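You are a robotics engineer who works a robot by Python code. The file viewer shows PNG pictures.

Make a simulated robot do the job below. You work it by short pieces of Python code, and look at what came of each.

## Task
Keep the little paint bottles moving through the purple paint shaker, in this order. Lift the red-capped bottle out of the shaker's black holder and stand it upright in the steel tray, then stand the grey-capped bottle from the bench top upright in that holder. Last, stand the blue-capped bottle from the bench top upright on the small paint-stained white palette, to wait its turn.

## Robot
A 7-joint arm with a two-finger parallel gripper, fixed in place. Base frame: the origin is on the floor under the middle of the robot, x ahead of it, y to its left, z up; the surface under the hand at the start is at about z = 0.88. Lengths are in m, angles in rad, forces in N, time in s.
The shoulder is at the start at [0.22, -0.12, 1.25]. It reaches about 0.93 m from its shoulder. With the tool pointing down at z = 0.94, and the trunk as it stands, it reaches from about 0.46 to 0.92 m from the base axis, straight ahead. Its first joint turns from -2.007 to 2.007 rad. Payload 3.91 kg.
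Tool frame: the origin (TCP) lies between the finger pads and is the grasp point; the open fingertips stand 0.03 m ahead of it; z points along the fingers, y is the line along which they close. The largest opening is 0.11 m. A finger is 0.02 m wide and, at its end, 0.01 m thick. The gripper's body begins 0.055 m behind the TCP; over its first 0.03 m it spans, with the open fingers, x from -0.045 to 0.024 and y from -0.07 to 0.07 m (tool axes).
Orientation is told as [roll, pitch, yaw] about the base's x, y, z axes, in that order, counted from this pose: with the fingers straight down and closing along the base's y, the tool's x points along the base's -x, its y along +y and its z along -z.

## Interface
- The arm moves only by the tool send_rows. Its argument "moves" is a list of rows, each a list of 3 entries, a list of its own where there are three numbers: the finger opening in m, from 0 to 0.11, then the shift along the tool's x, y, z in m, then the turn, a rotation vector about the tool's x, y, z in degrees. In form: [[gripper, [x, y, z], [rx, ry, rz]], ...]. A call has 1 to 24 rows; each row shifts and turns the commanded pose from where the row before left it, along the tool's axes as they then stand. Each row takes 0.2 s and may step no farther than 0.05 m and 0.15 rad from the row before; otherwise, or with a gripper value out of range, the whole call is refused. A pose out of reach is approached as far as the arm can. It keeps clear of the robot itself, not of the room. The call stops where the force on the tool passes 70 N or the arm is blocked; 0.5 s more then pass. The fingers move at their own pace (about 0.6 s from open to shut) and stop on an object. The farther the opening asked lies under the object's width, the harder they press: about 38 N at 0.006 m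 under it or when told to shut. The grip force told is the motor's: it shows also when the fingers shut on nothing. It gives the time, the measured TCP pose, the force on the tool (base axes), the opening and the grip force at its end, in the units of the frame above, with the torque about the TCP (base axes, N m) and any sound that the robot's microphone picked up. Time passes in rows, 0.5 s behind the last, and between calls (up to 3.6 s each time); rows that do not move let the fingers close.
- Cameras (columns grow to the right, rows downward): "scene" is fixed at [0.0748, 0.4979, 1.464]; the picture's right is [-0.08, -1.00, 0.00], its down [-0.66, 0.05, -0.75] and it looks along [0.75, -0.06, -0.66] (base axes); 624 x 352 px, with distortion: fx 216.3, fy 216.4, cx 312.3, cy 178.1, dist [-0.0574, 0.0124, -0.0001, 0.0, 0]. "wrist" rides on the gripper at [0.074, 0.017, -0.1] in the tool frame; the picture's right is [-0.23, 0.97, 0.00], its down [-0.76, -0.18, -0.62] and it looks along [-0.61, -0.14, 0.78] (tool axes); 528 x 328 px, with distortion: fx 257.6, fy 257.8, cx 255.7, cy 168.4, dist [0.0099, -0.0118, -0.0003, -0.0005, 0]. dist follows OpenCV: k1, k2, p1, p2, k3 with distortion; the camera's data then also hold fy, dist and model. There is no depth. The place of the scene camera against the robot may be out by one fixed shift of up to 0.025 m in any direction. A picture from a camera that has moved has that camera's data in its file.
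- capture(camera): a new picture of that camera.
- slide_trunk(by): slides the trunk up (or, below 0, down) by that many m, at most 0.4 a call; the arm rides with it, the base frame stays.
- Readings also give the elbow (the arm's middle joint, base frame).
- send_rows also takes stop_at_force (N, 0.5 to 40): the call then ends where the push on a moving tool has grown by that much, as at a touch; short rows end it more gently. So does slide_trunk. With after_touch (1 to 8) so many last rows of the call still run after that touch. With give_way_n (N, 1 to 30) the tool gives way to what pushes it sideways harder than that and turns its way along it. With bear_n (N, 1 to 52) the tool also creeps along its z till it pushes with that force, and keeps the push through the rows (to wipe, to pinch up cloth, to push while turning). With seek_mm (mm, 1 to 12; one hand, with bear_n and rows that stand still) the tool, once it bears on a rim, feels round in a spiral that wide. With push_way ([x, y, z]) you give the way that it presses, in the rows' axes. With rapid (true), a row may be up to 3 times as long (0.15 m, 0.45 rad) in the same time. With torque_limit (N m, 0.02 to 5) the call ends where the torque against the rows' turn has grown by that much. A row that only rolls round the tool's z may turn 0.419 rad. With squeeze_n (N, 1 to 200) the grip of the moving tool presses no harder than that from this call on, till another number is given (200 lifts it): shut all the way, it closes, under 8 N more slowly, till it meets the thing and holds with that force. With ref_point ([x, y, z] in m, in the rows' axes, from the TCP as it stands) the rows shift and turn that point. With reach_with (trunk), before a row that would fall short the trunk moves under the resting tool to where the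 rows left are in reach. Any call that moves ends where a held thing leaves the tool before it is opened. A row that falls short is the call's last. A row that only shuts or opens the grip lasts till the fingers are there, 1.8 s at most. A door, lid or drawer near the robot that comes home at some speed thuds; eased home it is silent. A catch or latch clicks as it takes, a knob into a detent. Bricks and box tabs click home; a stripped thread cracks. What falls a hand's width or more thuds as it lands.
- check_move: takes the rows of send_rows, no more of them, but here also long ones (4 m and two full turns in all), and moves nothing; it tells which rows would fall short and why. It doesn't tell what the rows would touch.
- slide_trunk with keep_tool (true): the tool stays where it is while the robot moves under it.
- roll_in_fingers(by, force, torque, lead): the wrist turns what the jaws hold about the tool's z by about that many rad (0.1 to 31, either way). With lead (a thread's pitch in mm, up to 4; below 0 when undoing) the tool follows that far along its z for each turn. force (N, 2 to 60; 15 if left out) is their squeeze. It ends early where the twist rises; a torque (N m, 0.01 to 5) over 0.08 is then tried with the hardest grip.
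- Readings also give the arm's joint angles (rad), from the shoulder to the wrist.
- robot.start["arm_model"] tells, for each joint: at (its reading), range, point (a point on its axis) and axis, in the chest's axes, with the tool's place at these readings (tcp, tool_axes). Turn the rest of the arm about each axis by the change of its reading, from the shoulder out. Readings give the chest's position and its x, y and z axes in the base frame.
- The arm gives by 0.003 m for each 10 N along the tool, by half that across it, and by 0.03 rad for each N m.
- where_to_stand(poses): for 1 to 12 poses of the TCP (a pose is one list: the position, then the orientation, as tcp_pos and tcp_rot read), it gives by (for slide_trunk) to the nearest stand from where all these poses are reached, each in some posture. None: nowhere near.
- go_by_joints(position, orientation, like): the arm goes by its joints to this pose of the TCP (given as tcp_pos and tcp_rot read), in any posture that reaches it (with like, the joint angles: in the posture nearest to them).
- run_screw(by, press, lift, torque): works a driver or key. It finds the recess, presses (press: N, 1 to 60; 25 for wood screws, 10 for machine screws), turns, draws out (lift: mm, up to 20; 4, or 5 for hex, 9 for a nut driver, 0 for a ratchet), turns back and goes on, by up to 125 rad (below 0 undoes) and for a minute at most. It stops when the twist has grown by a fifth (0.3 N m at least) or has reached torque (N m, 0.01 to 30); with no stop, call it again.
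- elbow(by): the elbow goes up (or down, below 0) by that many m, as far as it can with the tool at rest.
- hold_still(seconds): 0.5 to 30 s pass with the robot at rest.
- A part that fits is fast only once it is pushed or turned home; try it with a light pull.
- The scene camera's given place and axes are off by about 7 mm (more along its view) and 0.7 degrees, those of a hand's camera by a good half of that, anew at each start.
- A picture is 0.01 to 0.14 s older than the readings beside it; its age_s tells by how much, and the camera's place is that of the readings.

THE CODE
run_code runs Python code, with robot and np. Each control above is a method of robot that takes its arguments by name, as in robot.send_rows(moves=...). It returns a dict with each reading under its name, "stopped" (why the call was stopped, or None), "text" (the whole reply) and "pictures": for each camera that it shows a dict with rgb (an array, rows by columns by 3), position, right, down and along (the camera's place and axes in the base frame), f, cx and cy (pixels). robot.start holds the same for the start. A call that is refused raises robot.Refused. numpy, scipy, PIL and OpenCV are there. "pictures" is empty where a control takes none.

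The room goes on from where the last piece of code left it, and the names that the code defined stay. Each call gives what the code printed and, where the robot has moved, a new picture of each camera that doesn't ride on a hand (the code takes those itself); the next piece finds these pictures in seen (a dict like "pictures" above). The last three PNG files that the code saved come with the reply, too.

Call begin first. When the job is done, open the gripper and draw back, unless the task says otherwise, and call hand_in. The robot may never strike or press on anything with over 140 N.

Request:
begin()

```text
The code runs in /workdir/runs/start0.
t: 0.0
tcp_pos: [0.4622, -0.14, 1.1976]
tcp_rot: [0.0, 0.002, 0.001]
contact_force: [0.7, -0.2, -0.4]
ft_torque: [0.0, 0.03, -0.01]
opening: 0.1101
gripper_force: 0.1
joint angles: [0.075, -0.124, -0.007, 2.55, -0.002, 0.716, -0.08]
elbow: [0.2098, -0.1192, 1.6326]
trunk travel left (down, up): [-0.825, 0.165]
chest position: [0.2203, -0.0006, 1.2504]
chest axes: [[1.0, 0.0, -0.0006], [0.0, 1.0, 0.0005], [0.0006, -0.0005, 1.0]]
at 0 s; pictures: scene
```

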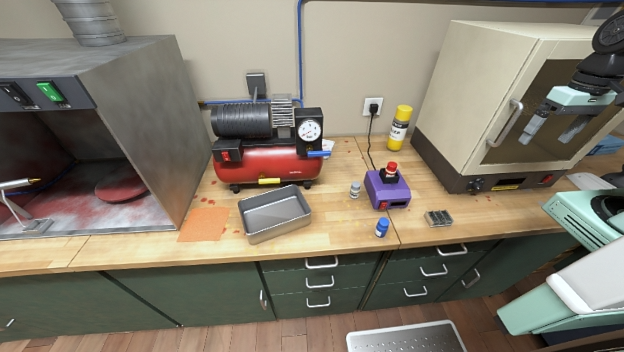

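```python
from PIL import Image
import cv2
print(robot.start.keys())
print(robot.start['text'])
print(robot.start['arm_model'])
def sv(p,name,s=2,crop=None):
    im=Image.fromarray(p['rgb'])
    if crop: im=im.crop(crop)
    im=im.resize((int(im.width*s),int(im.height*s)),Image.BICUBIC); im.save(name)
r=robot.capture(camera='scene'); S0=r['pictures']['scene']
print({k:v for k,v in S0.items() if k!='rgb'})
r=robot.capture(camera='wrist'); W0=r['pictures']['wrist']
print({k:v for k,v in W0.items() if k!='rgb'})
sv(S0,'s.png',2.5); sv(S0,'s2.png',5,(220,90,480,260)); sv(W0,'w.png',2)
```

```text
dict_keys(['stopped', 'text', 't', 'tcp_pos', 'tcp_rot', 'contact_force', 'ft_torque', 'opening', 'gripper_force', 'joint angles', 'elbow', 'trunk travel left (down, up)', 'chest position', 'chest axes', 'pictures', 'arm_model'])
t: 0.0
tcp_pos: [0.4622, -0.14, 1.1976]
tcp_rot: [0.0, 0.002, 0.001]
contact_force: [0.7, -0.2, -0.4]
ft_torque: [0.0, 0.03, -0.01]
opening: 0.1101
gripper_force: 0.1
joint angles: [0.075, -0.124, -0.007, 2.55, -0.002, 0.716, -0.08]
elbow: [0.2098, -0.1192, 1.6326]
trunk travel left (down, up): [-0.825, 0.165]
chest position: [0.2203, -0.0006, 1.2504]
chest axes: [[1.0, 0.0, -0.0006], [0.0, 1.0, 0.0005], [0.0006, -0.0005, 1.0]]
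{'at': [0.07453, -0.12374, -0.00698, 2.54993, -0.0014, 0.71524, -0.08063], 'range': [[-1.95477, 1.95477], [-0.31416, 2.70526], [-2.56563, 2.56563], [0.03491, 2.56563], [-2.86234, 2.86234], [-2.00713, 2.00713], [-3.00197, 3.00197]], 'point': [[-0.0007, -0.1194, -0.0996], [-0.0007, -0.1194, 0.0004], [-0.0149, -0.1182, 0.114], [-0.0103, -0.1187, 0.3838], [0.0891, -0.1268, 0.327], [0.2397, -0.139, 0.1534], [0.2397, -0.1391, 0.0834]], 'axis': [[0.0006, -0.0005, -1.0], [0.0745, 0.9972, -0.0005], [-0.1236, 0.0097, 0.9923], [0.0814, 0.9967, 0.0004], [0.6542, -0.0531, -0.7545], [0.0804, 0.9968, -0.0005], [0.0006, -0.0005, -1.0]], 'slides': [False, False, False, False, False, False, False], 'tcp': [0.2398, -0.1392, -0.0516], 'tool_axes': [[-1.0, -0.0001, -0.0006], [-0.0001, 1.0, -0.0005], [0.0006, -0.0005, -1.0]]}
{'position': array([0.0748, 0.4979, 1.464 ]), 'right': array([-0.0821, -0.9966,  0.    ]), 'down': array([-0.66  ,  0.0544, -0.7493]), 'along': array([ 0.7467, -0.0615, -0.6623]), 'f': 216.3, 'cx': 312.3, 'cy': 178.1, 'fy': 216.4, 'dist': array([-0.0574,  0.0124, -0.0001,  0.    ,  0.    ]), 'model': 'radial', 'age_s': 0.039}
{'position': array([ 0.3861, -0.1237,  1.2972]), 'right': array([ 2.260e-01,  9.742e-01, -1.000e-04]), 'down': array([ 0.7627, -0.1769,  0.6222]), 'along': array([ 0.6061, -0.1407, -0.7829]), 'f': 257.6, 'cx': 255.7, 'cy': 168.4, 'fy': 257.8, 'dist': array([ 0.0099, -0.0118, -0.0003, -0.0005,  0.    ]), 'model': 'radial', 'age_s': 0.045}
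at 0 s; pictures: s.png, s2.png, w.png
```

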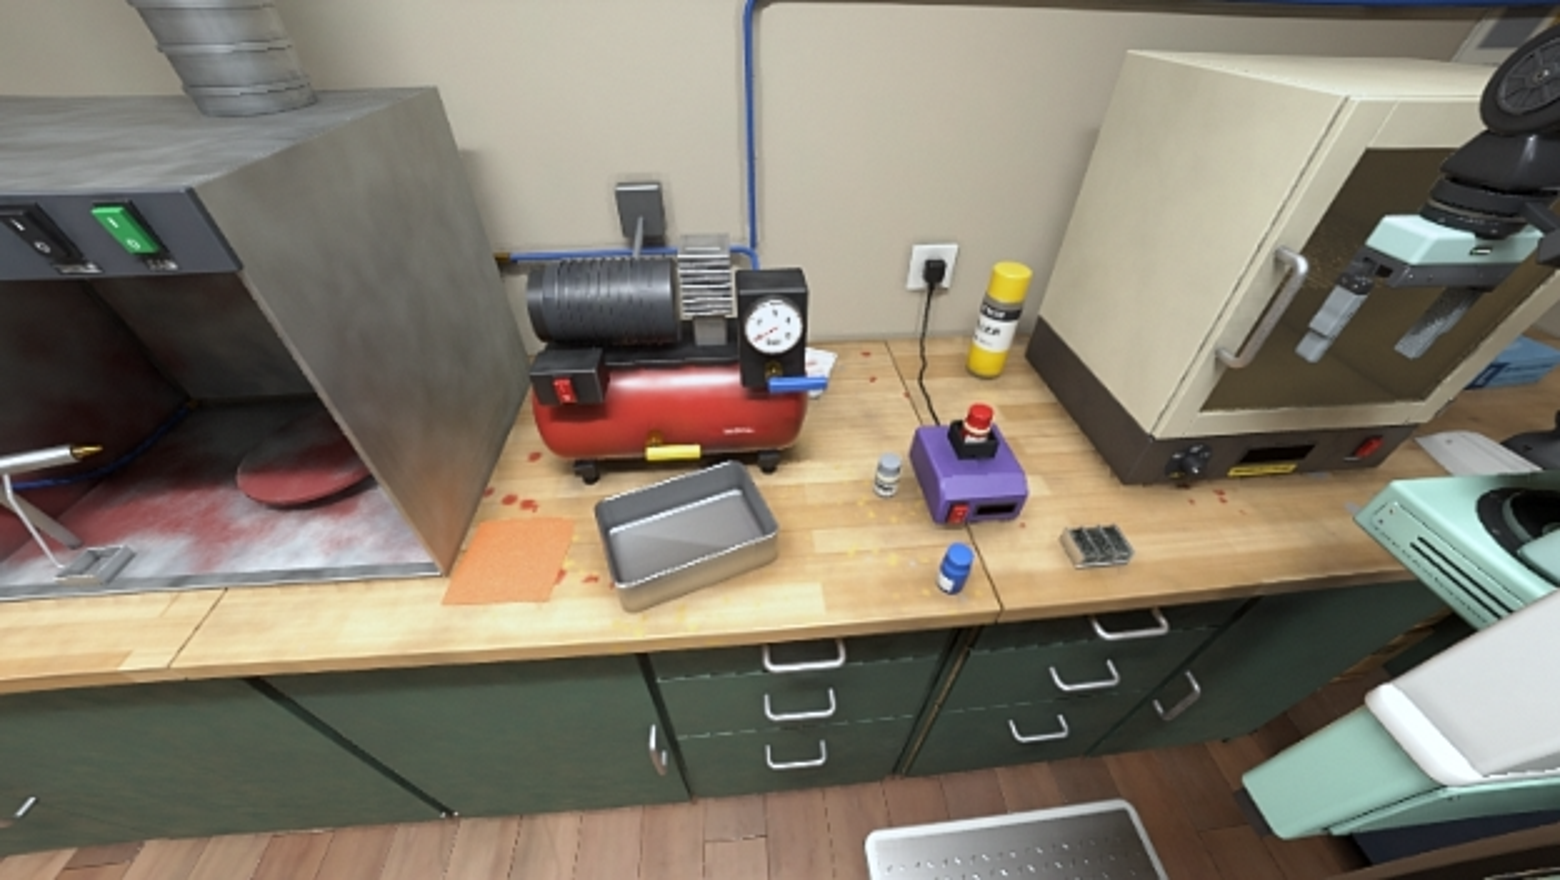

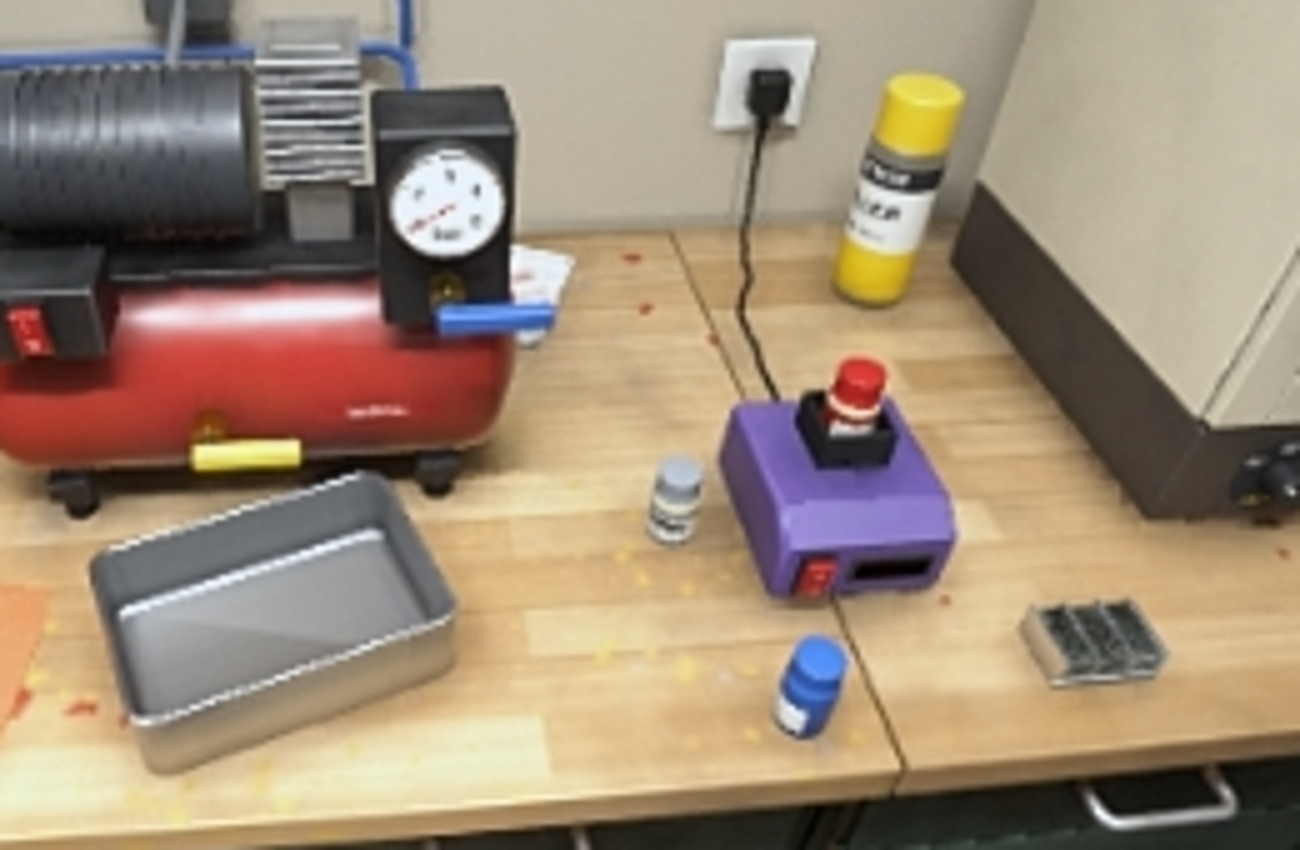

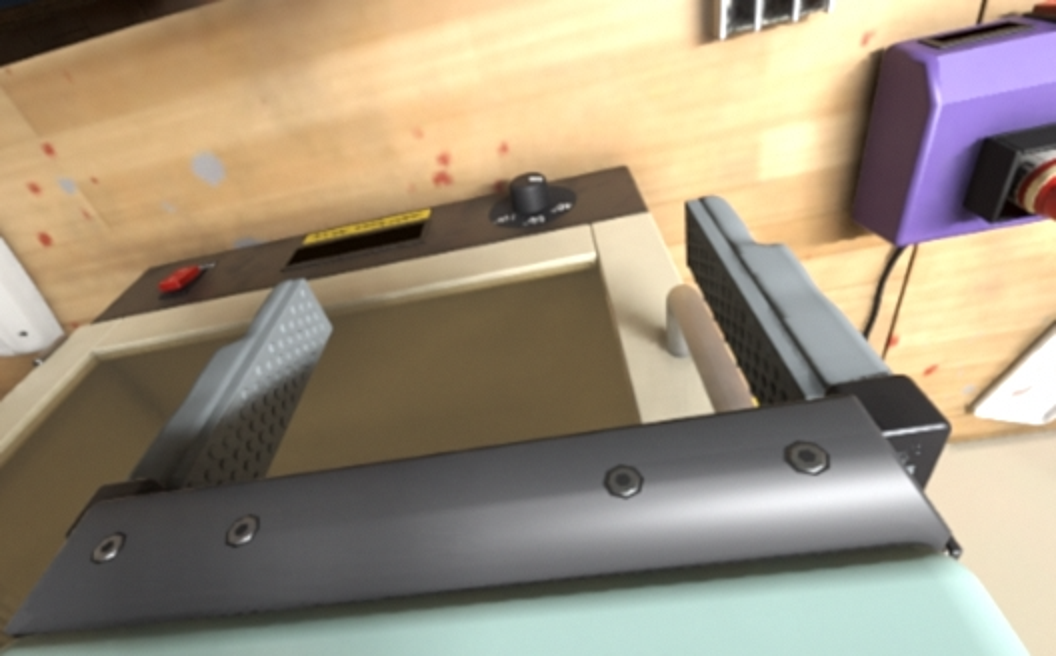

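```python
from scipy.spatial.transform import Rotation as Rot
def Kof(p): return np.array([[p['f'],0,p['cx']],[0,p['fy'],p['cy']],[0,0,1.]])
def Rof(p): return np.array([p['right'],p['down'],p['along']]).T
def ray(p,u,v):
    n=cv2.undistortPoints(np.array([[[u,v]]],float),Kof(p),np.array(p['dist'],float))[0,0]
    d=Rof(p)@np.array([n[0],n[1],1]); return d/np.linalg.norm(d)
def bp(p,u,v,z):
    d=ray(p,u,v); o=np.array(p['position']); return o+d*(z-o[2])/d[2]
def proj(p,X):
    X=np.atleast_2d(np.array(X,float)); c=(X-p['position'])@Rof(p)
    return cv2.projectPoints(c,np.zeros(3),np.zeros(3),Kof(p),np.array(p['dist'],float))[0][:,0]
def tri(obs):
    A=np.zeros((3,3));b=np.zeros(3)
    for p,u,v in obs:
        d=ray(p,u,v);M=np.eye(3)-np.outer(d,d);A+=M;b+=M@p['position']
    X=np.linalg.solve(A,b)
    return X,[np.round(proj(p,X)[0]-[u,v],1) for p,u,v in obs]
np.set_printoptions(precision=4,suppress=True)
for n,(u,v,z) in dict(grey=(886,490,.88),blue=(951,586,.88),shFL=(937,526,.88),shFR=(1020,517,.88),pal1=(836,353,.88),pal2=(815,398,.88),can=(985,372,.88),ovFL=(1125,484,.88),ovBL=(1028,362,.88),ovFR=(1375,465,.88),tr1=(630,612,.88),tr2=(777,558,.88),wall=(885,342,.88),edge=(1000,612,.88),foot=(768,468,.88),footL=(587,478,.88),box=(1098,555,.88)).items():
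    print(n,bp(S0,u/2.5-.3,v/2.5-.3,z))
print(tri([(S0,979/2.5,410/2.5),(W0,1056/2,188/2)]))
print(tri([(S0,1125/2.5,484/2.5),(W0,628/2,167/2)]))
print(tri([(S0,1228/2.5,360/2.5),(W0,680/2,292/2)]))
print(bp(W0,975/2,412/2,.88),bp(W0,1056/2,322/2,.88))
```

```text
grey [0.6213 0.296  0.88  ]
blue [0.448  0.2511 0.88  ]
shFL [0.5463 0.24   0.88  ]
shFR [0.5519 0.1153 0.88  ]
pal1 [1.0081 0.31   0.88  ]
pal2 [0.8592 0.3723 0.88  ]
can [0.9177 0.0303 0.88  ]
ovFL [ 0.6015 -0.0771  0.88  ]
ovBL [ 0.9464 -0.0709  0.88  ]
ovFR [ 0.6051 -0.5316  0.88  ]
tr1 [0.4439 0.6528 0.88  ]
tr2 [0.5107 0.468  0.88  ]
wall [1.0431 0.2006 0.88  ]
edge [0.4058 0.2024 0.88  ]
foot [0.6834 0.4689 0.88  ]
footL [0.6837 0.7481 0.88  ]
box [0.4766 0.0358 0.88  ]
(array([0.601 , 0.1822, 1.0089]), [array([2.3, 7. ]), array([10.7, 17.4])])
(array([ 0.5668, -0.0612,  0.896 ]), [array([2.6, 3.6]), array([5. , 8.5])])
(array([ 0.5396, -0.0745,  1.1211]), [array([3. , 6.4]), array([10.8, 21. ])])
[0.9415 0.3051 0.88  ] [0.8157 0.3451 0.88  ]
at 0 s; pictures: none, as the robot has not moved
```

```python
R0=np.diag([-1.,1,-1])
def Rt(rpy): return Rot.from_euler('xyz',rpy).as_matrix()@R0
def rpy_of(R): return Rot.from_matrix(R@R0).as_euler('xyz')
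st={'r':robot.start,'g':0.11}
def show(r):
    print('t',r['t'],'pos',r['tcp_pos'],'rot',r['tcp_rot'],'F',r['contact_force'],'T',r['ft_torque'],'open',r['opening'],'gf',r['gripper_force'],'stopped',r['stopped'])
    print('   q',r['joint angles'],'elbow',r['elbow'],'chest',r['chest position'])
    for l in r['text'].split('\n'):
        if not l.startswith(('t:','tcp_','contact_force','ft_torque','opening','gripper_force','joint angles','elbow','trunk travel','chest')): print('   >',l)
def cur(): return np.array(st['r']['tcp_pos']),Rt(st['r']['tcp_rot'])
def mkrows(p0,Ra,p1,Rb,g,step=0.03,astep=0.1):
    rv=Rot.from_matrix(Ra.T@Rb).as_rotvec()
    n=max(1,int(np.ceil(np.linalg.norm(p1-p0)/step)),int(np.ceil(np.linalg.norm(rv)/astep)))
    rows=[];R=Ra.copy();dR=Rot.from_rotvec(rv/n).as_matrix()
    for i in range(n):
        rows.append([float(g),[float(x) for x in R.T@((p1-p0)/n)],[float(x) for x in np.degrees(rv/n)]]);R=R@dR
    return rows
def send(rows,quiet=False,**kw):
    for i in range(0,len(rows),24):
        r=robot.send_rows(moves=rows[i:i+24],**kw); st['r']=r
        if r['stopped']: break
    if not quiet or r['stopped']: show(r)
    return r
def go(p=None,rpy=None,R=None,g=None,step=0.03,astep=0.1,check=False,quiet=False,**kw):
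    p0,Ra=cur()
    if g is not None and not check: st['g']=g
    p1=p0 if p is None else np.array(p,float)
    Rb=R if R is not None else (Ra if rpy is None else Rt(rpy))
    rows=mkrows(p0,Ra,p1,Rb,st['g'],step,astep)
    if check:
        print(robot.check_move(moves=rows[:24])['text']);return
    return send(rows,quiet=quiet,**kw)
def cap(cam='wrist'):
    return robot.capture(camera=cam)['pictures'][cam]
def svw(p,name,s=2,crop=None):
    im=Image.fromarray(p['rgb'])
    if crop: im=im.crop(crop)
    im=im.resize((int(im.width*s),int(im.height*s)),Image.BICUBIC); im.save(name)
go([0.43,-0.14,1.2],[0,0,0],check=True)
go([0.43,0.2,1.2],[0,0,0],check=True)
```

```text
would fall short: row 1, 2 (row 1: joint 4 at its end (1 is at the shoulder); short by 0.01 m and 0.0 rad; the last pose is in reach with the trunk moved by -0.05 m; with reach_with the robot looks for a place from which the rows are in reach)
every row is in reach
at 0 s; pictures: scene
```

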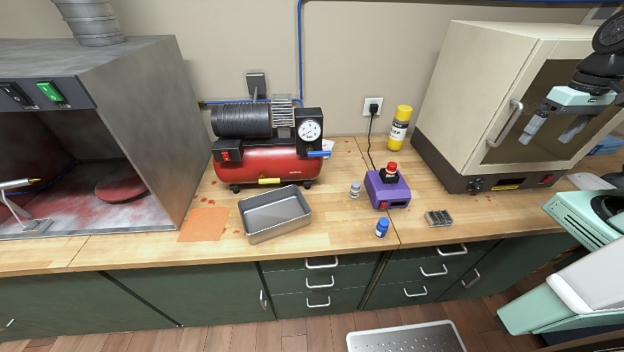

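```python
go([0.43,0.2,1.2],[0,0,0],stop_at_force=None) if False else go([0.43,0.2,1.2],[0,0,0])
W1=cap(); sv(W1,'w.png',2.5)
```

```text
t 3.5 pos [0.4269, 0.1986, 1.2017] rot [0.0, 0.004, 0.001] F [-0.1, -0.3, 0.5] T [0.01, -0.02, 0.0] open 0.1101 gf 0.1 stopped None
   q [-0.49, 0.225, 0.567, 2.154, -0.166, 0.805, 1.162] elbow [0.3123, -0.0454, 1.6136] chest [0.2203, -0.0002, 1.2503]
   > joints allow a turn about the tool's z of: [1.92, -5.236]
at 4 s; pictures: scene, w.png
```

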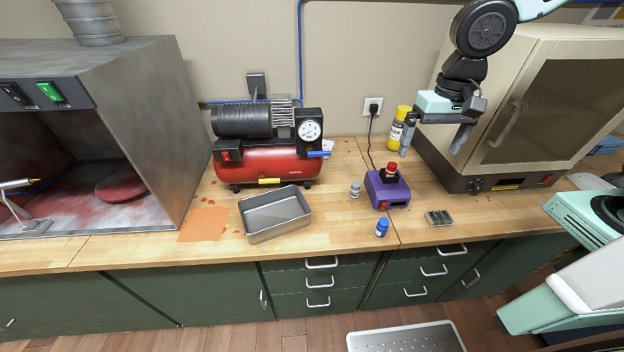

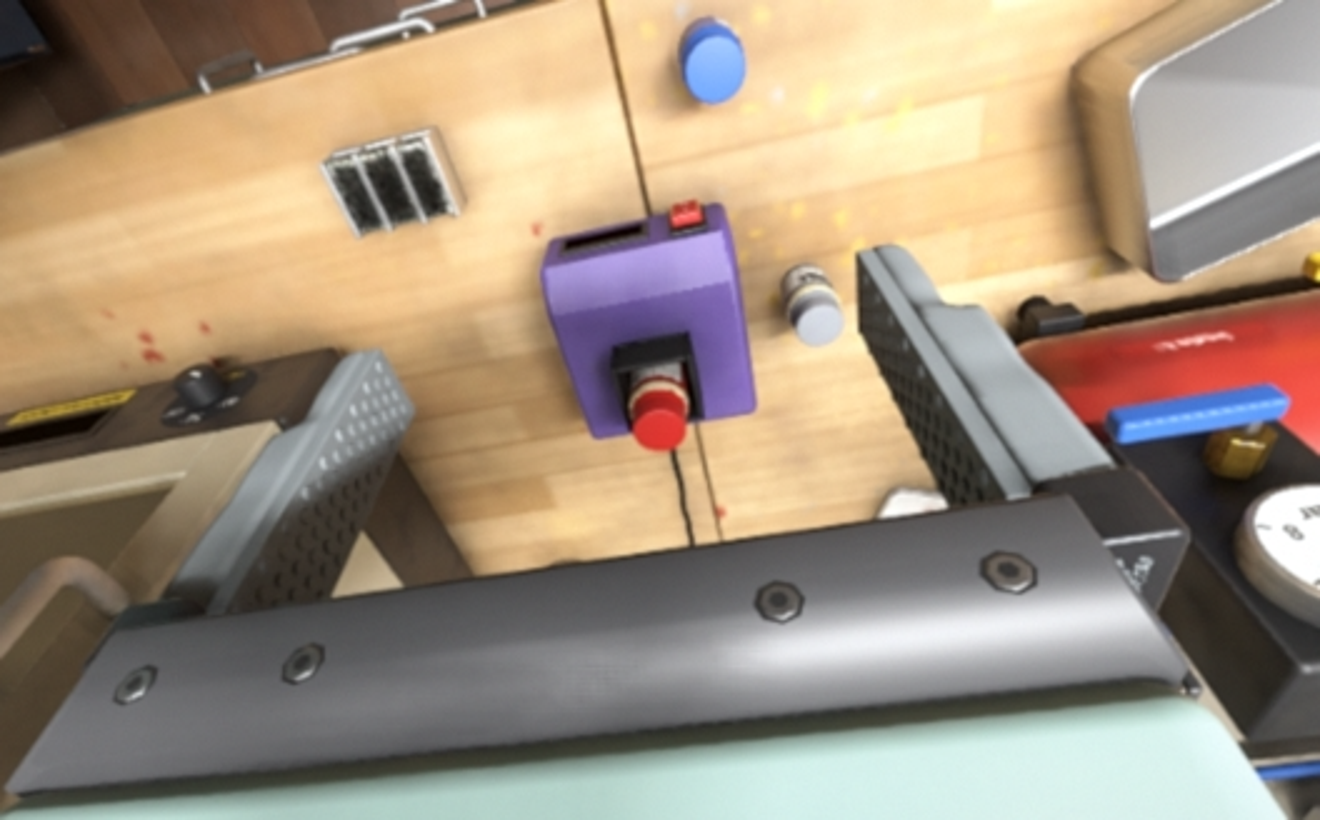

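```python
d=ray(S0,1350/2.5,97/2.5); o=S0['position']; print('oven top',o+d*(-0.075-o[1])/d[1])
go([0.56,0.2,1.2],[0,0,0])
W2=cap(); sv(W2,'w2.png',2.5)
go([0.70,0.2,1.2],[0,0,0])
W3=cap(); sv(W3,'w3.png',2.5)
```

```text
oven top [ 0.5959 -0.075   1.3943]
t 5.0 pos [0.5627, 0.1998, 1.2004] rot [-0.002, -0.005, 0.001] F [-0.4, -0.2, -0.6] T [0.02, 0.04, 0.0] open 0.1101 gf 0.1 stopped None
   q [-0.387, 0.422, 0.468, 1.862, -0.243, 0.909, 0.967] elbow [0.3872, -0.0311, 1.5822] chest [0.2205, -0.0001, 1.2503]
   > joints allow a turn about the tool's z of: [2.793, -4.712]
t 7.1 pos [0.6994, 0.2005, 1.1979] rot [-0.003, -0.001, 0.0] F [-0.3, 0.0, 0.2] T [0.02, -0.03, -0.01] open 0.1101 gf 0.1 stopped None
   q [-0.325, 0.682, 0.431, 1.419, -0.302, 1.103, 0.806] elbow [0.4693, -0.0199, 1.5231] chest [0.2208, -0.0001, 1.2502]
   > joints allow a turn about the tool's z of: [2.967, -4.363]
at 7 s; pictures: scene, w2.png, w3.png
```

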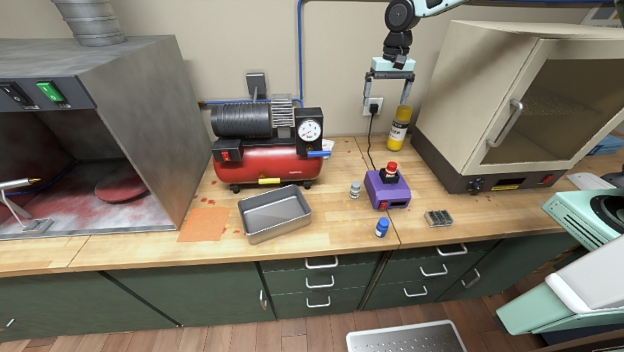

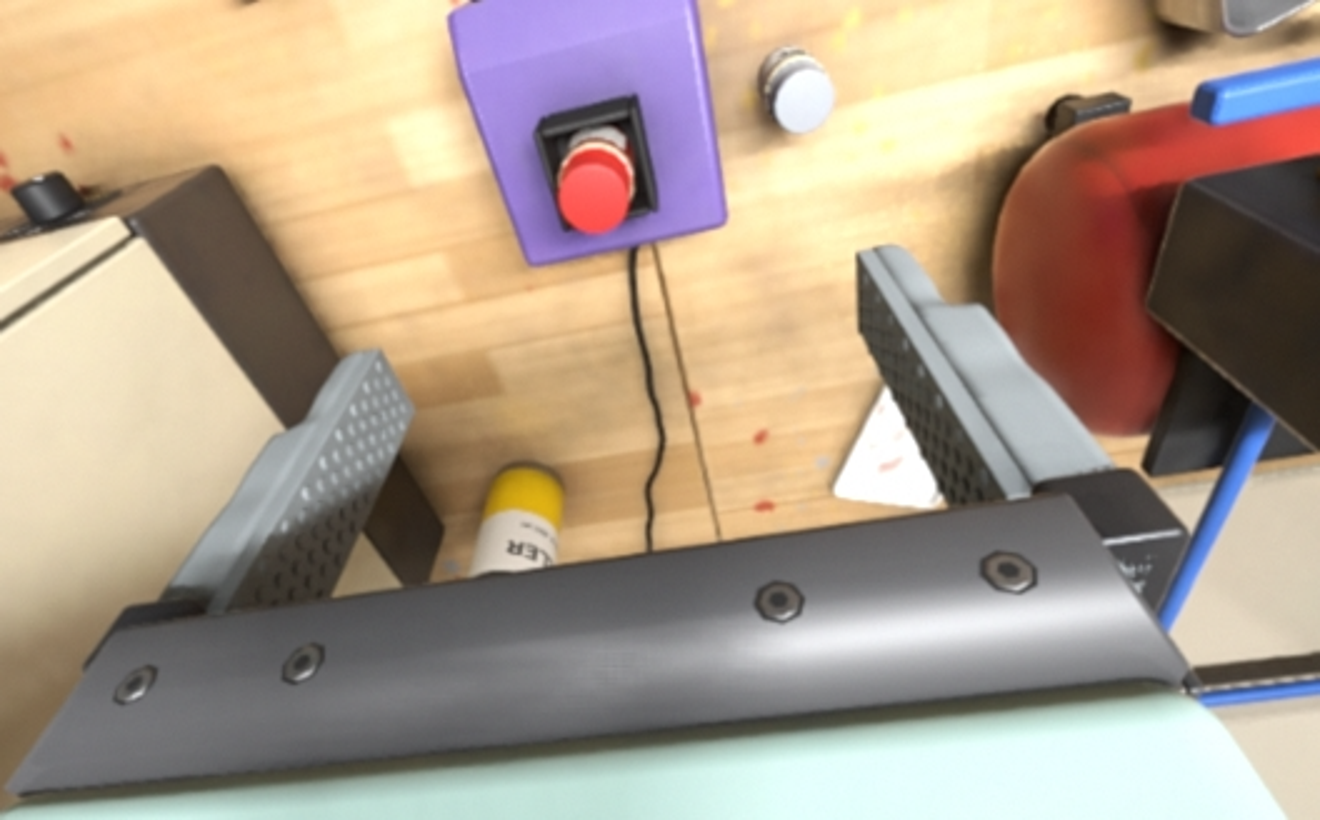

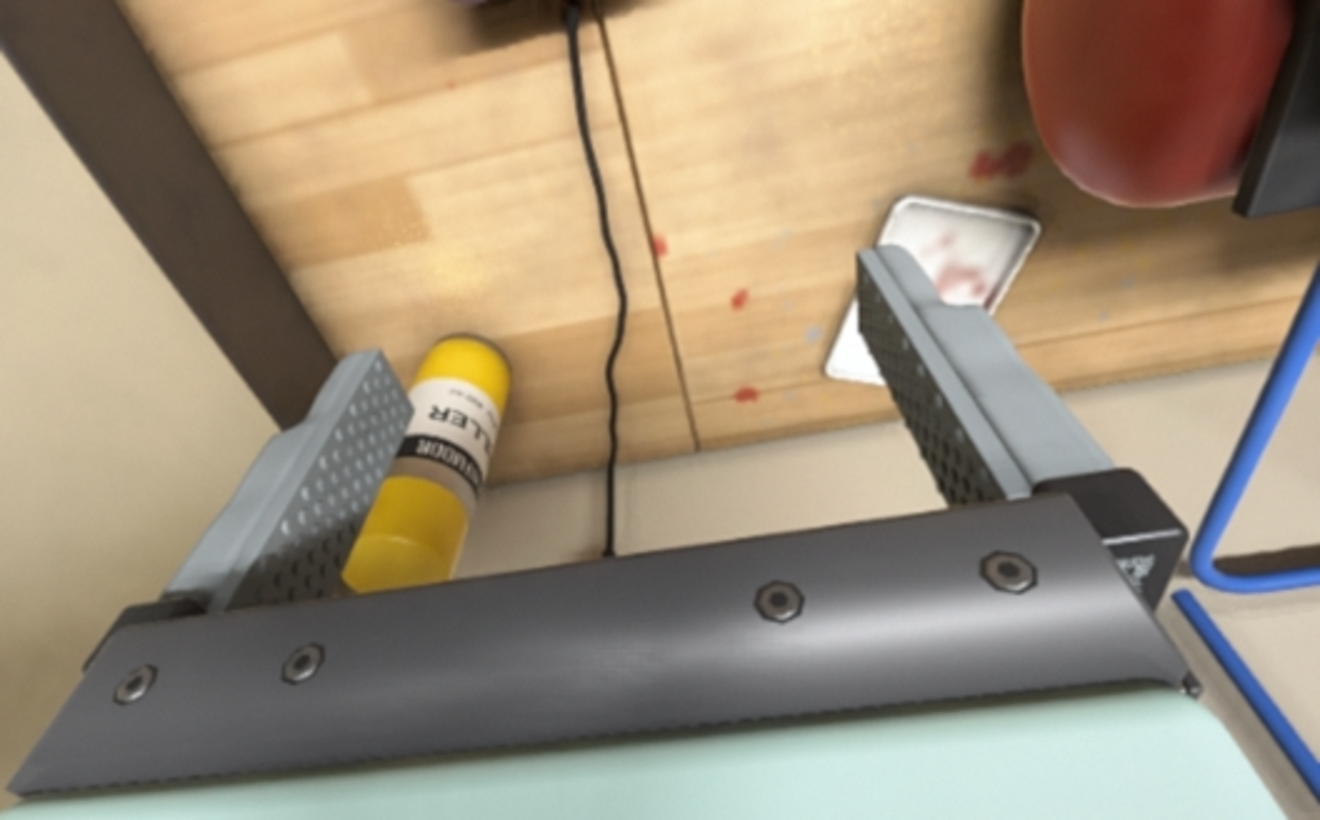

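```python
def P(u,v,s=2.5): return ((u+.5)/s-.5,(v+.5)/s-.5)
def T(name,*obs,s=2.5):
    X,res=tri([(p,*P(u,v,s)) for p,u,v in obs]); print(name,X,res); return X
T('red',(W1,659,423),(W2,594,197))
T('grey',(W1,818,323),(W2,803,102))
T('spot1',(W1,720,512),(W2,695,399),(W3,659,245))
T('spot2',(W2,761,437),(W3,739,298))
T('spot3',(W2,765,506),(W3,746,395))
T('palc',(W2,836,492),(W3,826,373))
T('ovcorner',(W1,334,349),(W2,217,166),(W0,627*1.25,167*1.25))
T('hold FL',(W1,689,343),(W2,637,97))
T('hold FR',(W1,612,356),(W2,537,126))
T('hold BL',(W1,704,417),(W2,657,209))
T('sh BL',(W1,754,411),(W2,726,222))
T('sh BR',(W1,594,437),(W2,531,265))
T('blue handle',(W1,1115,428),(W2,1205,105))
T('comp box',(W2,1240,470),(W3,1240,212))
for n,(u,v) in dict(a=(905,197),b=(1040,222),c=(826,373),wall=(697,452),wall2=(1060,392),can=(465,350)).items(): print(n,bp(W3,*P(u,v),.885))
print('blue',bp(W1,*P(714,68),.945))
print(robot.where_to_stand(poses=[[0.88,0.35,0.96,0,0,0]])['text'])
for pit in (-0.3,-0.5,-0.7,-0.9):
  print(pit,robot.where_to_stand(poses=[[0.88,0.35,0.94,0,pit,0.6]])['text'])
```

```text
red [0.5834 0.1737 1.0071] [array([ 0.4, -0.1]), array([-0.6,  0.2])]
grey [0.5854 0.2821 0.9308] [array([ 0.6, -0. ]), array([-0.8,  0.1])]
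spot1 [0.8044 0.1898 0.8765] [array([ 0.8, -0.1]), array([-0.4,  0. ]), array([-0.7,  0.2])]
spot2 [0.8555 0.2387 0.8788] [array([ 0.1, -0. ]), array([-0.1,  0. ])]
spot3 [0.9477 0.2329 0.8722] [array([-0., -0.]), array([-0., -0.])]
palc [0.9332 0.2966 0.8822] [array([-0.4,  0. ]), array([ 0.4, -0.1])]
ovcorner [ 0.5528 -0.0674  0.8866] [array([0.2, 0.1]), array([-0. ,  0.9]), array([ 0.1, -0.9])]
hold FL [0.5545 0.1997 0.9737] [array([ 1. , -0.2]), array([-1.2,  0.3])]
hold FR [0.5576 0.1503 0.9659] [array([ 0.2, -0. ]), array([-0.2,  0.1])]
hold BL [0.6043 0.1989 0.9828] [array([ 0.5, -0.1]), array([-0.6,  0.2])]
sh BL [0.6315 0.232  0.9519] [array([ 0.9, -0.1]), array([-1.1,  0.2])]
sh BR [0.6346 0.1167 0.944 ] [array([ 0.6, -0.2]), array([-0.7,  0.2])]
blue handle [0.5743 0.3788 1.0811] [array([0.2, 0.1]), array([-0.3, -0. ])]
comp box [0.7601 0.4346 1.0661] [array([-19. ,  -0.7]), array([25.4, -4.1])]
a [0.805  0.3513 0.885 ]
b [0.842  0.4378 0.885 ]
c [0.9311 0.2953 0.885 ]
wall [0.9884 0.1844 0.885 ]
wall2 [0.9913 0.4737 0.885 ]
can [0.8485 0.0324 0.885 ]
blue [0.4203 0.2373 0.945 ]
by: None
-0.3 by: None
-0.5 by: None
-0.7 by: -0.1
-0.9 by: -0.1
at 7 s; pictures: scene
```

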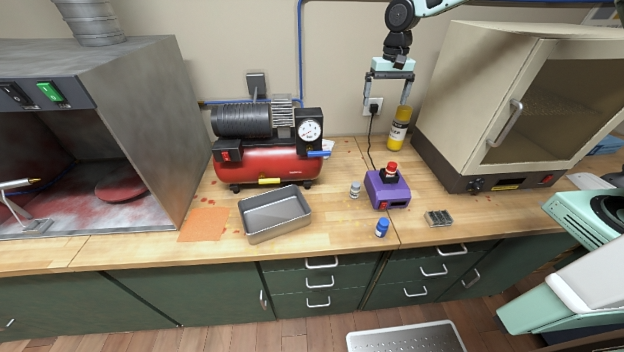

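```python
go([0.56,0.2,1.18],[0,0,0],quiet=True)
go([0.53,0.2,1.09],[0,0,0])
W4=cap(); sv(W4,'w4.png',2.5)
go([0.43,0.22,1.06],[0,0,0])
W5=cap(); sv(W5,'w5.png',2.5)
```

```text
t 10.0 pos [0.5306, 0.199, 1.0926] rot [0.008, 0.007, 0.0] F [-0.3, 0.7, 0.4] T [0.03, 0.02, 0.03] open 0.1101 gf 0.0 stopped None
   q [-0.466, 0.571, 0.414, 2.025, -0.368, 0.616, 1.126] elbow [0.4253, 0.0003, 1.5518] chest [0.2206, -0.0001, 1.2507]
   > joints allow a turn about the tool's z of: [2.793, -4.887]
t 11.3 pos [0.4292, 0.2204, 1.0583] rot [-0.003, -0.004, 0.0] F [-0.2, 0.2, 0.4] T [0.0, -0.01, 0.02] open 0.1101 gf 0.1 stopped None
   q [-0.75, 0.56, 0.326, 2.187, -0.41, 0.454, 1.403] elbow [0.3828, 0.049, 1.5527] chest [0.2205, -0.0001, 1.2507]
   > joints allow a turn about the tool's z of: [2.618, -5.061]
at 11 s; pictures: scene, w4.png, w5.png
```

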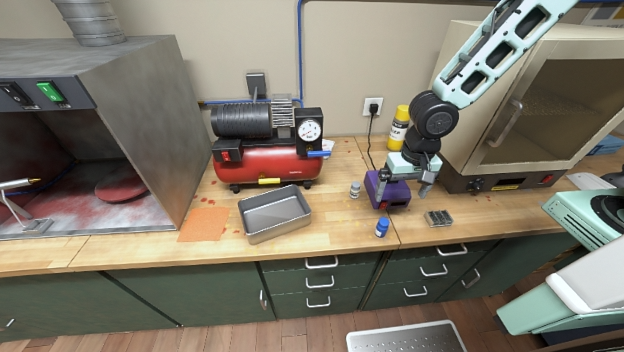

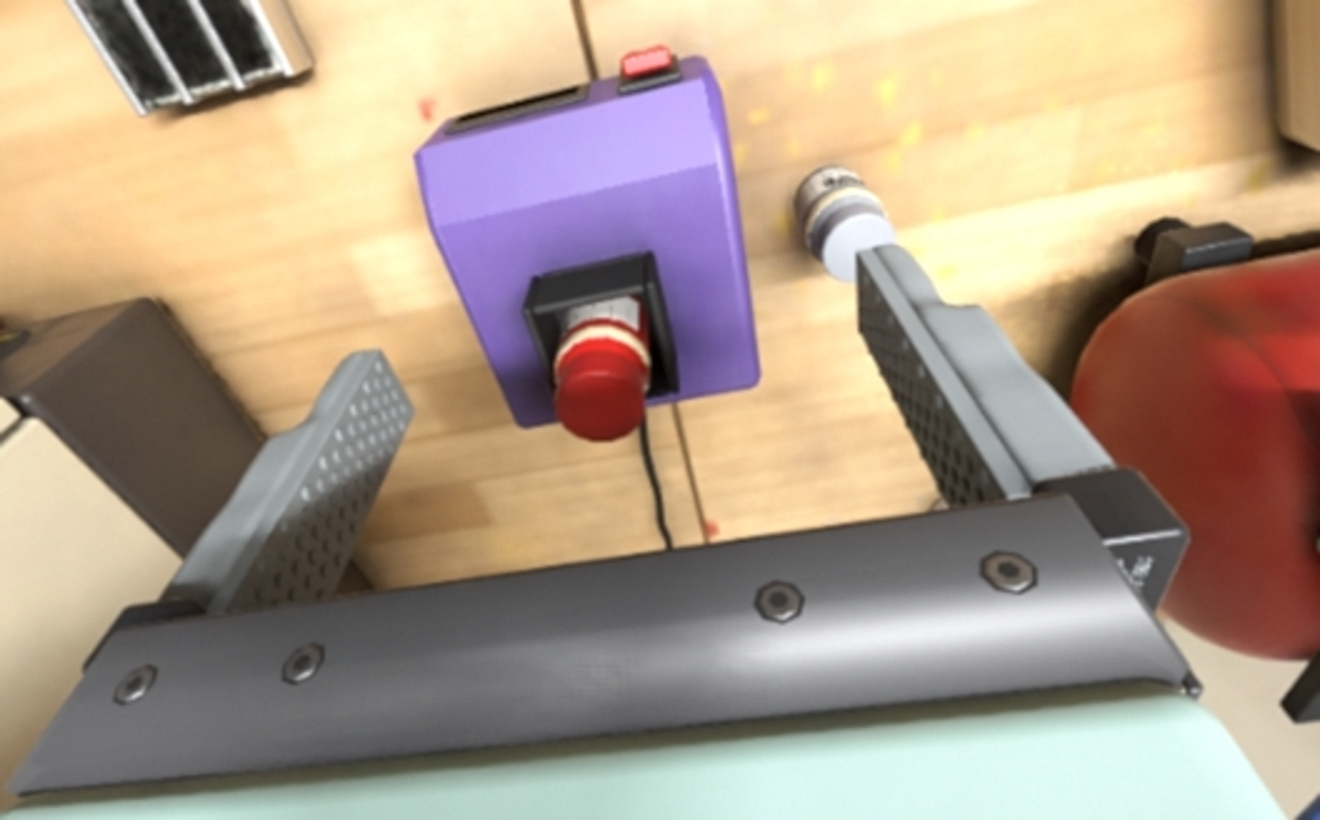

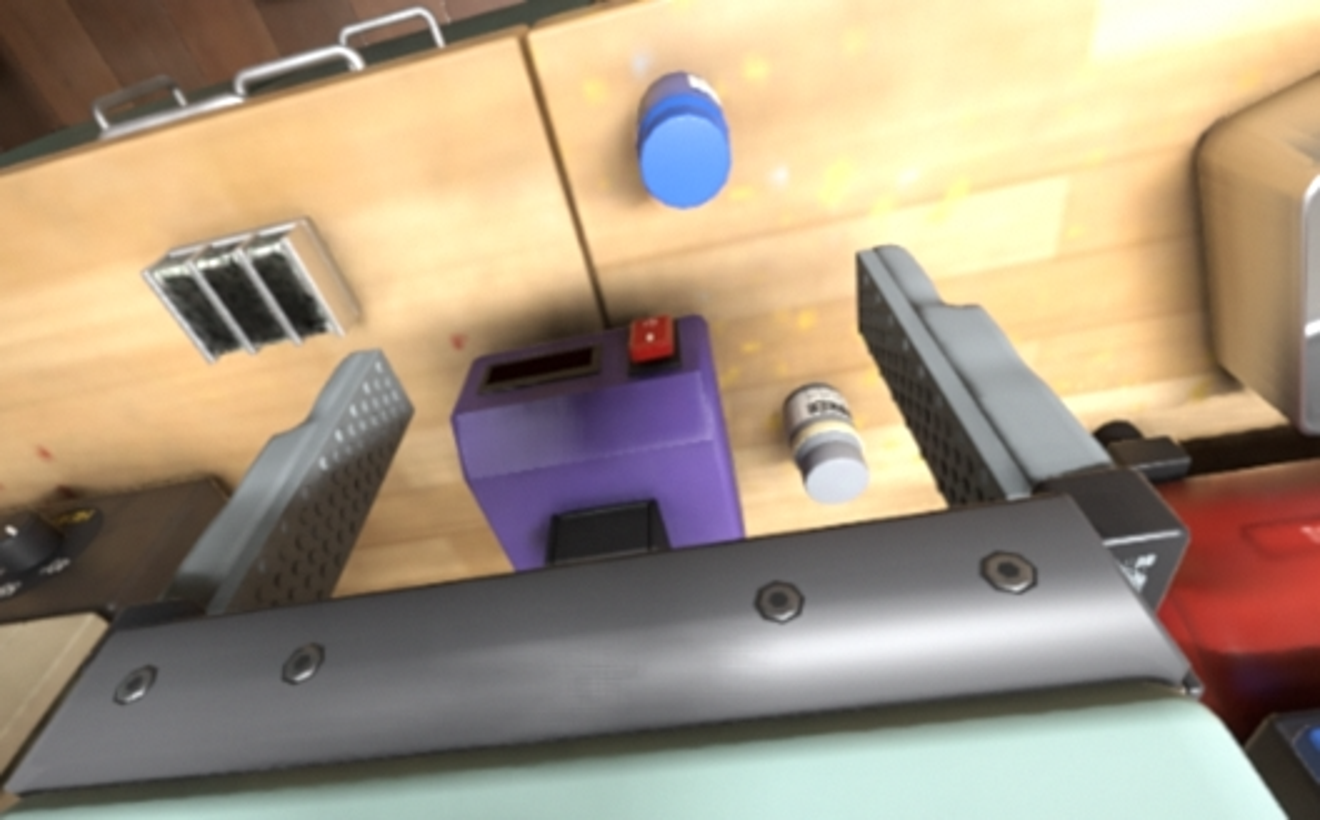

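```python
go([0.43,0.24,1.13],[0,0,0],quiet=True)
go([0.42,0.50,1.14],[0,0,0])
W6=cap(); sv(W6,'w6.png',2.5)
go([0.43,0.26,1.13],[0,0,0],quiet=True)
go([0.52,0.22,1.11],[0,0,1.3])
robot.hold_still(seconds=0.5)
W7=cap(); sv(W7,'w7.png',2.5)
go([0.52,0.22,1.11],[0,0,-1.3])
robot.hold_still(seconds=0.5)
W8=cap(); sv(W8,'w8.png',2.5)
```

```text
t 15.5 pos [0.4219, 0.4985, 1.1417] rot [0.004, 0.001, -0.001] F [-1.0, -1.1, -0.6] T [-0.01, -0.02, -0.04] open 0.1101 gf 0.1 stopped None
   q [-1.072, 0.944, 0.387, 1.08, -0.339, 1.169, 1.442] elbow [0.3665, 0.1756, 1.4448] chest [0.2213, 0.0, 1.2497]
   > joints allow a turn about the tool's z of: [1.745, -4.712]
t 20.7 pos [0.52, 0.2202, 1.1129] rot [-0.002, 0.003, 1.303] F [0.0, -0.8, -0.2] T [0.01, -0.02, 0.02] open 0.1101 gf 0.1 stopped None
   q [-0.302, 0.62, 0.71, 1.988, -0.593, 0.752, 0.068] elbow [0.4475, -0.025, 1.5463] chest [0.2214, -0.0006, 1.2499]
   > joints allow a turn about the tool's z of: [4.014, -3.491]
t 27.7 pos [0.5196, 0.2176, 1.1094] rot [-0.001, -0.001, -1.3] F [0.9, -0.3, 0.0] T [0.01, 0.0, -0.01] open 0.1101 gf 0.1 stopped None
   q [-0.799, 0.513, 0.063, 1.995, -0.054, 0.639, 2.196] elbow [0.3727, 0.0361, 1.5675] chest [0.2218, -0.0003, 1.25]
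   > joints allow a turn about the tool's z of: [1.396, -6.109]
at 28 s; pictures: scene, w6.png, w7.png, w8.png
```

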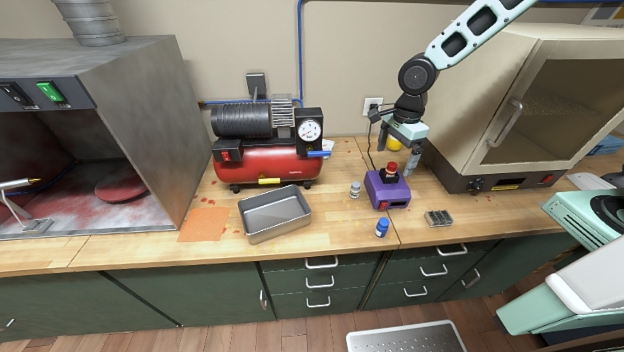

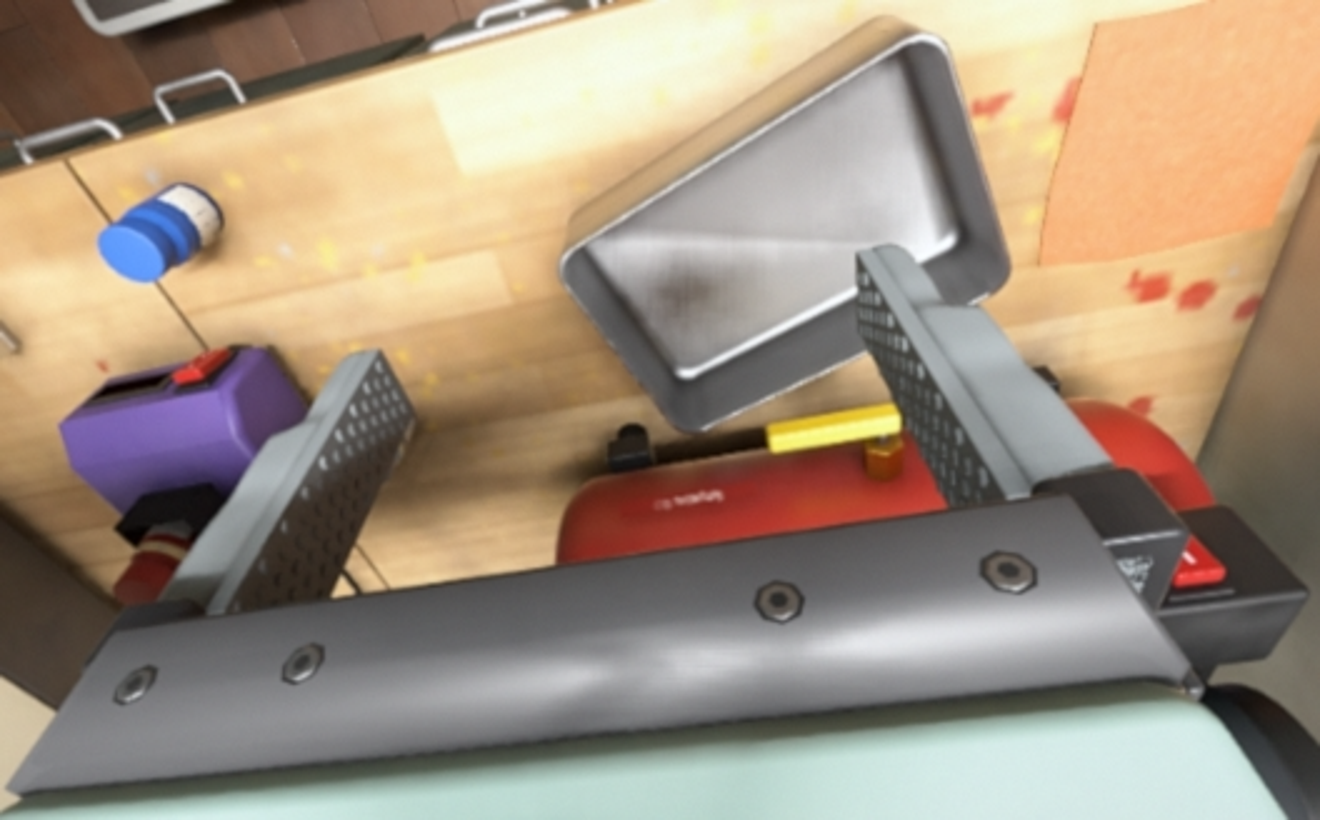

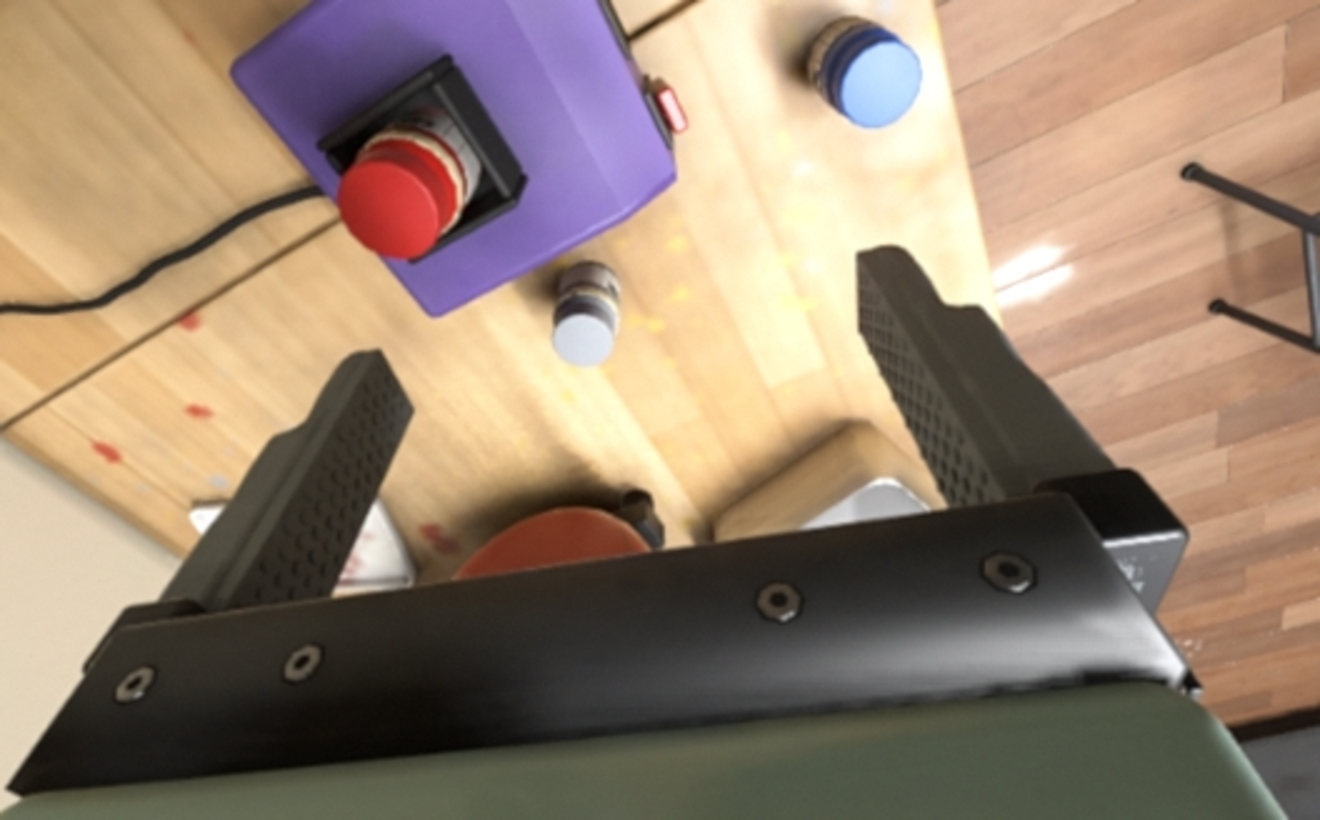

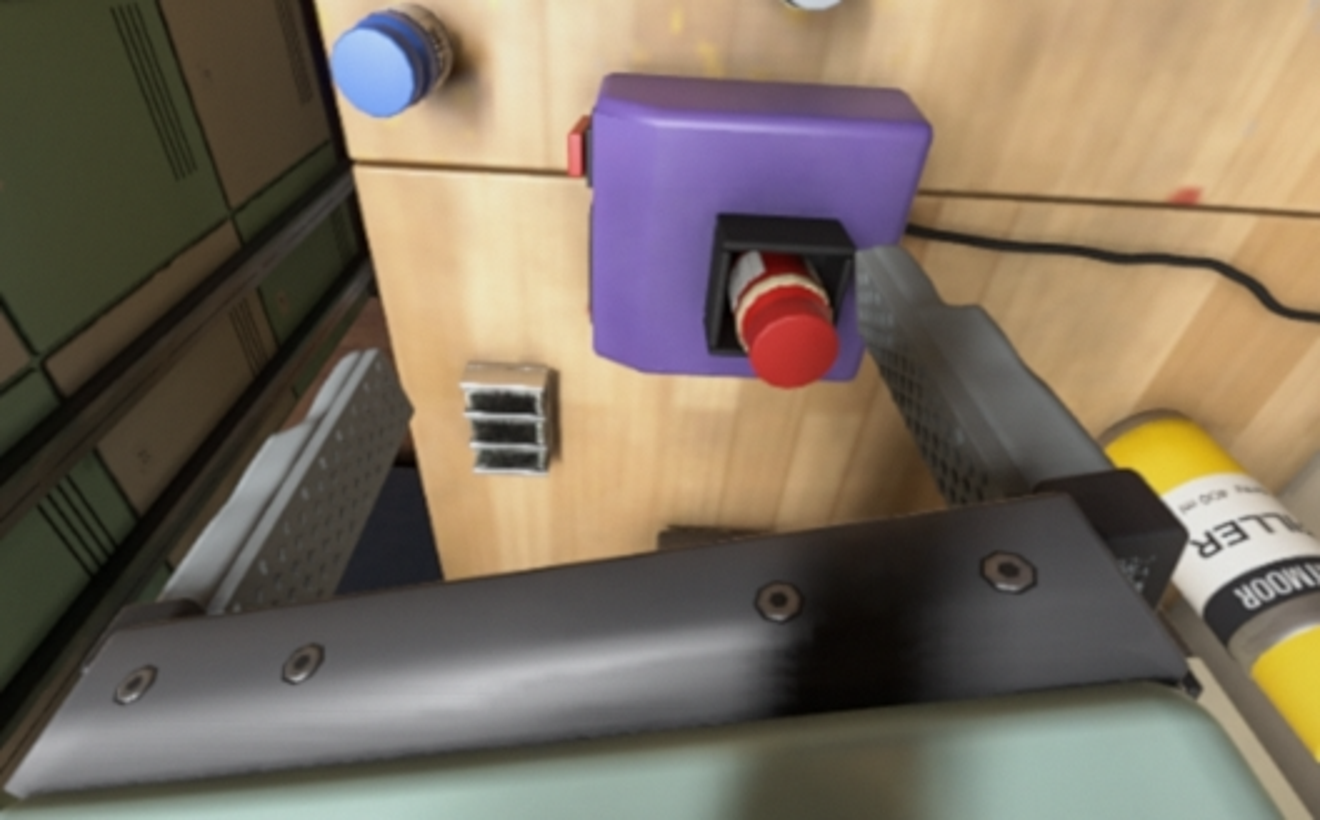

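```python
from scipy.optimize import least_squares
OBS=dict(red=[(W1,659,423),(W2,594,197),(W4,600,404),(W7,388,208),(W8,792,351)],
grey=[(W1,818,323),(W2,803,102),(W5,836,480),(W7,583,339)],
blue=[(W1,714,68),(W5,685,160),(W6,132,253),(W7,881,83),(W8,374,71)],
s1=[(W1,720,512),(W2,695,399),(W3,659,245),(W4,711,529),(W7,189,321),(W8,1185,196)],
s2=[(W2,761,437),(W3,739,298),(W7,199,411)],
s3=[(W2,765,506),(W3,746,395),(W7,107,452)],
s4=[(W1,537,229),(W4,427,109),(W5,459,341),(W6,103,367),(W0,868*1.25,39*1.25)])
def fixcam(p,c):
    R=Rof(p); q=dict(p); q['position']=np.array(p['position'])+R@c[:3]
    R2=R@Rot.from_rotvec(c[3:]).as_matrix(); q['right'],q['down'],q['along']=R2.T; return q
names=list(OBS)
X0=np.concatenate([tri([(p,*P(u,v)) for p,u,v in OBS[n]])[0] for n in names])
def res(x):
    c=x[:6];o=[]
    for i,n in enumerate(names):
        for p,u,v in OBS[n]: o+=list(proj(fixcam(p,c),x[6+3*i:9+3*i])[0]-P(u,v))
    return np.r_[np.array(o)/0.7,c[:3]/0.003,c[3:]/0.006]
x0=np.r_[np.zeros(6),X0]; print('before',np.std(res(x0)))
s=least_squares(res,x0,x_scale=0.01); print('after',np.std(s.fun)); CC=s.x[:6]; print(CC)
for i,n in enumerate(names): print(n,X0[3*i:3*i+3],s.x[6+3*i:9+3*i])
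print(np.round(s.fun*0.7,1))
# fingers
pp=np.array([0.5196, 0.2176, 1.1094]);RR=Rt([-0.001,-0.001,-1.3])
for c in (np.zeros(6),CC):
    print(proj(fixcam(W8,c),[pp+RR@np.array([x,y,0.03]) for y in(-.055,.055) for x in (.01,-.01)])*2.5+.75)
```

```text
before 3.085894319826542
after 0.8106708478530286
[ 0.0067 -0.0028 -0.0023 -0.0021 -0.0015 -0.0055]
red [0.5755 0.1768 1.0224] [0.5779 0.1805 1.017 ]
grey [0.584  0.2822 0.9361] [0.5821 0.288  0.9338]
blue [0.4211 0.2407 0.9377] [0.4199 0.2443 0.9347]
s1 [0.8019 0.1904 0.8786] [0.8029 0.1955 0.8763]
s2 [0.8524 0.2391 0.883 ] [0.8562 0.2446 0.8757]
s3 [0.9403 0.2334 0.8803] [0.9449 0.2389 0.8746]
s4 [0.5022 0.109  0.8759] [0.5009 0.1145 0.8765]
[ 0.1  1.9 -1.5 -0.3  0.1 -1.1  0.6  0.1  1.1 -0.1  0.8  0.2 -0.3 -0.5
 -0.2 -0.1 -0.5  0.1  0.4 -0.7 -0.2 -0.1 -0.8 -0.4 -0.6  0.7  0.4  0.3
  0.3 -0.3 -0.7 -0.2 -0.8  0.1  0.5 -0.5  0.5 -0.   0.8  0.4 -0.3 -0.2
 -0.2  0.3  0.3  0.3 -0.3  0.3 -0.2  0.2  0.4  0.1  0.  -0.1  0.9 -0.
 -0.4  0.6 -0.4 -0.1 -0.4 -0.5  1.6 -0.7 -0.5 -0.2 -0.2 -0.6]
[[413.9128 347.368 ]
 [448.7449 413.4967]
 [900.8624 246.8942]
 [898.948  328.3845]]
[[390.384  357.5351]
 [426.2465 421.9771]
 [867.0736 262.6751]
 [867.6235 341.6979]]
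at 28 s; pictures: none, as the robot has not moved
```

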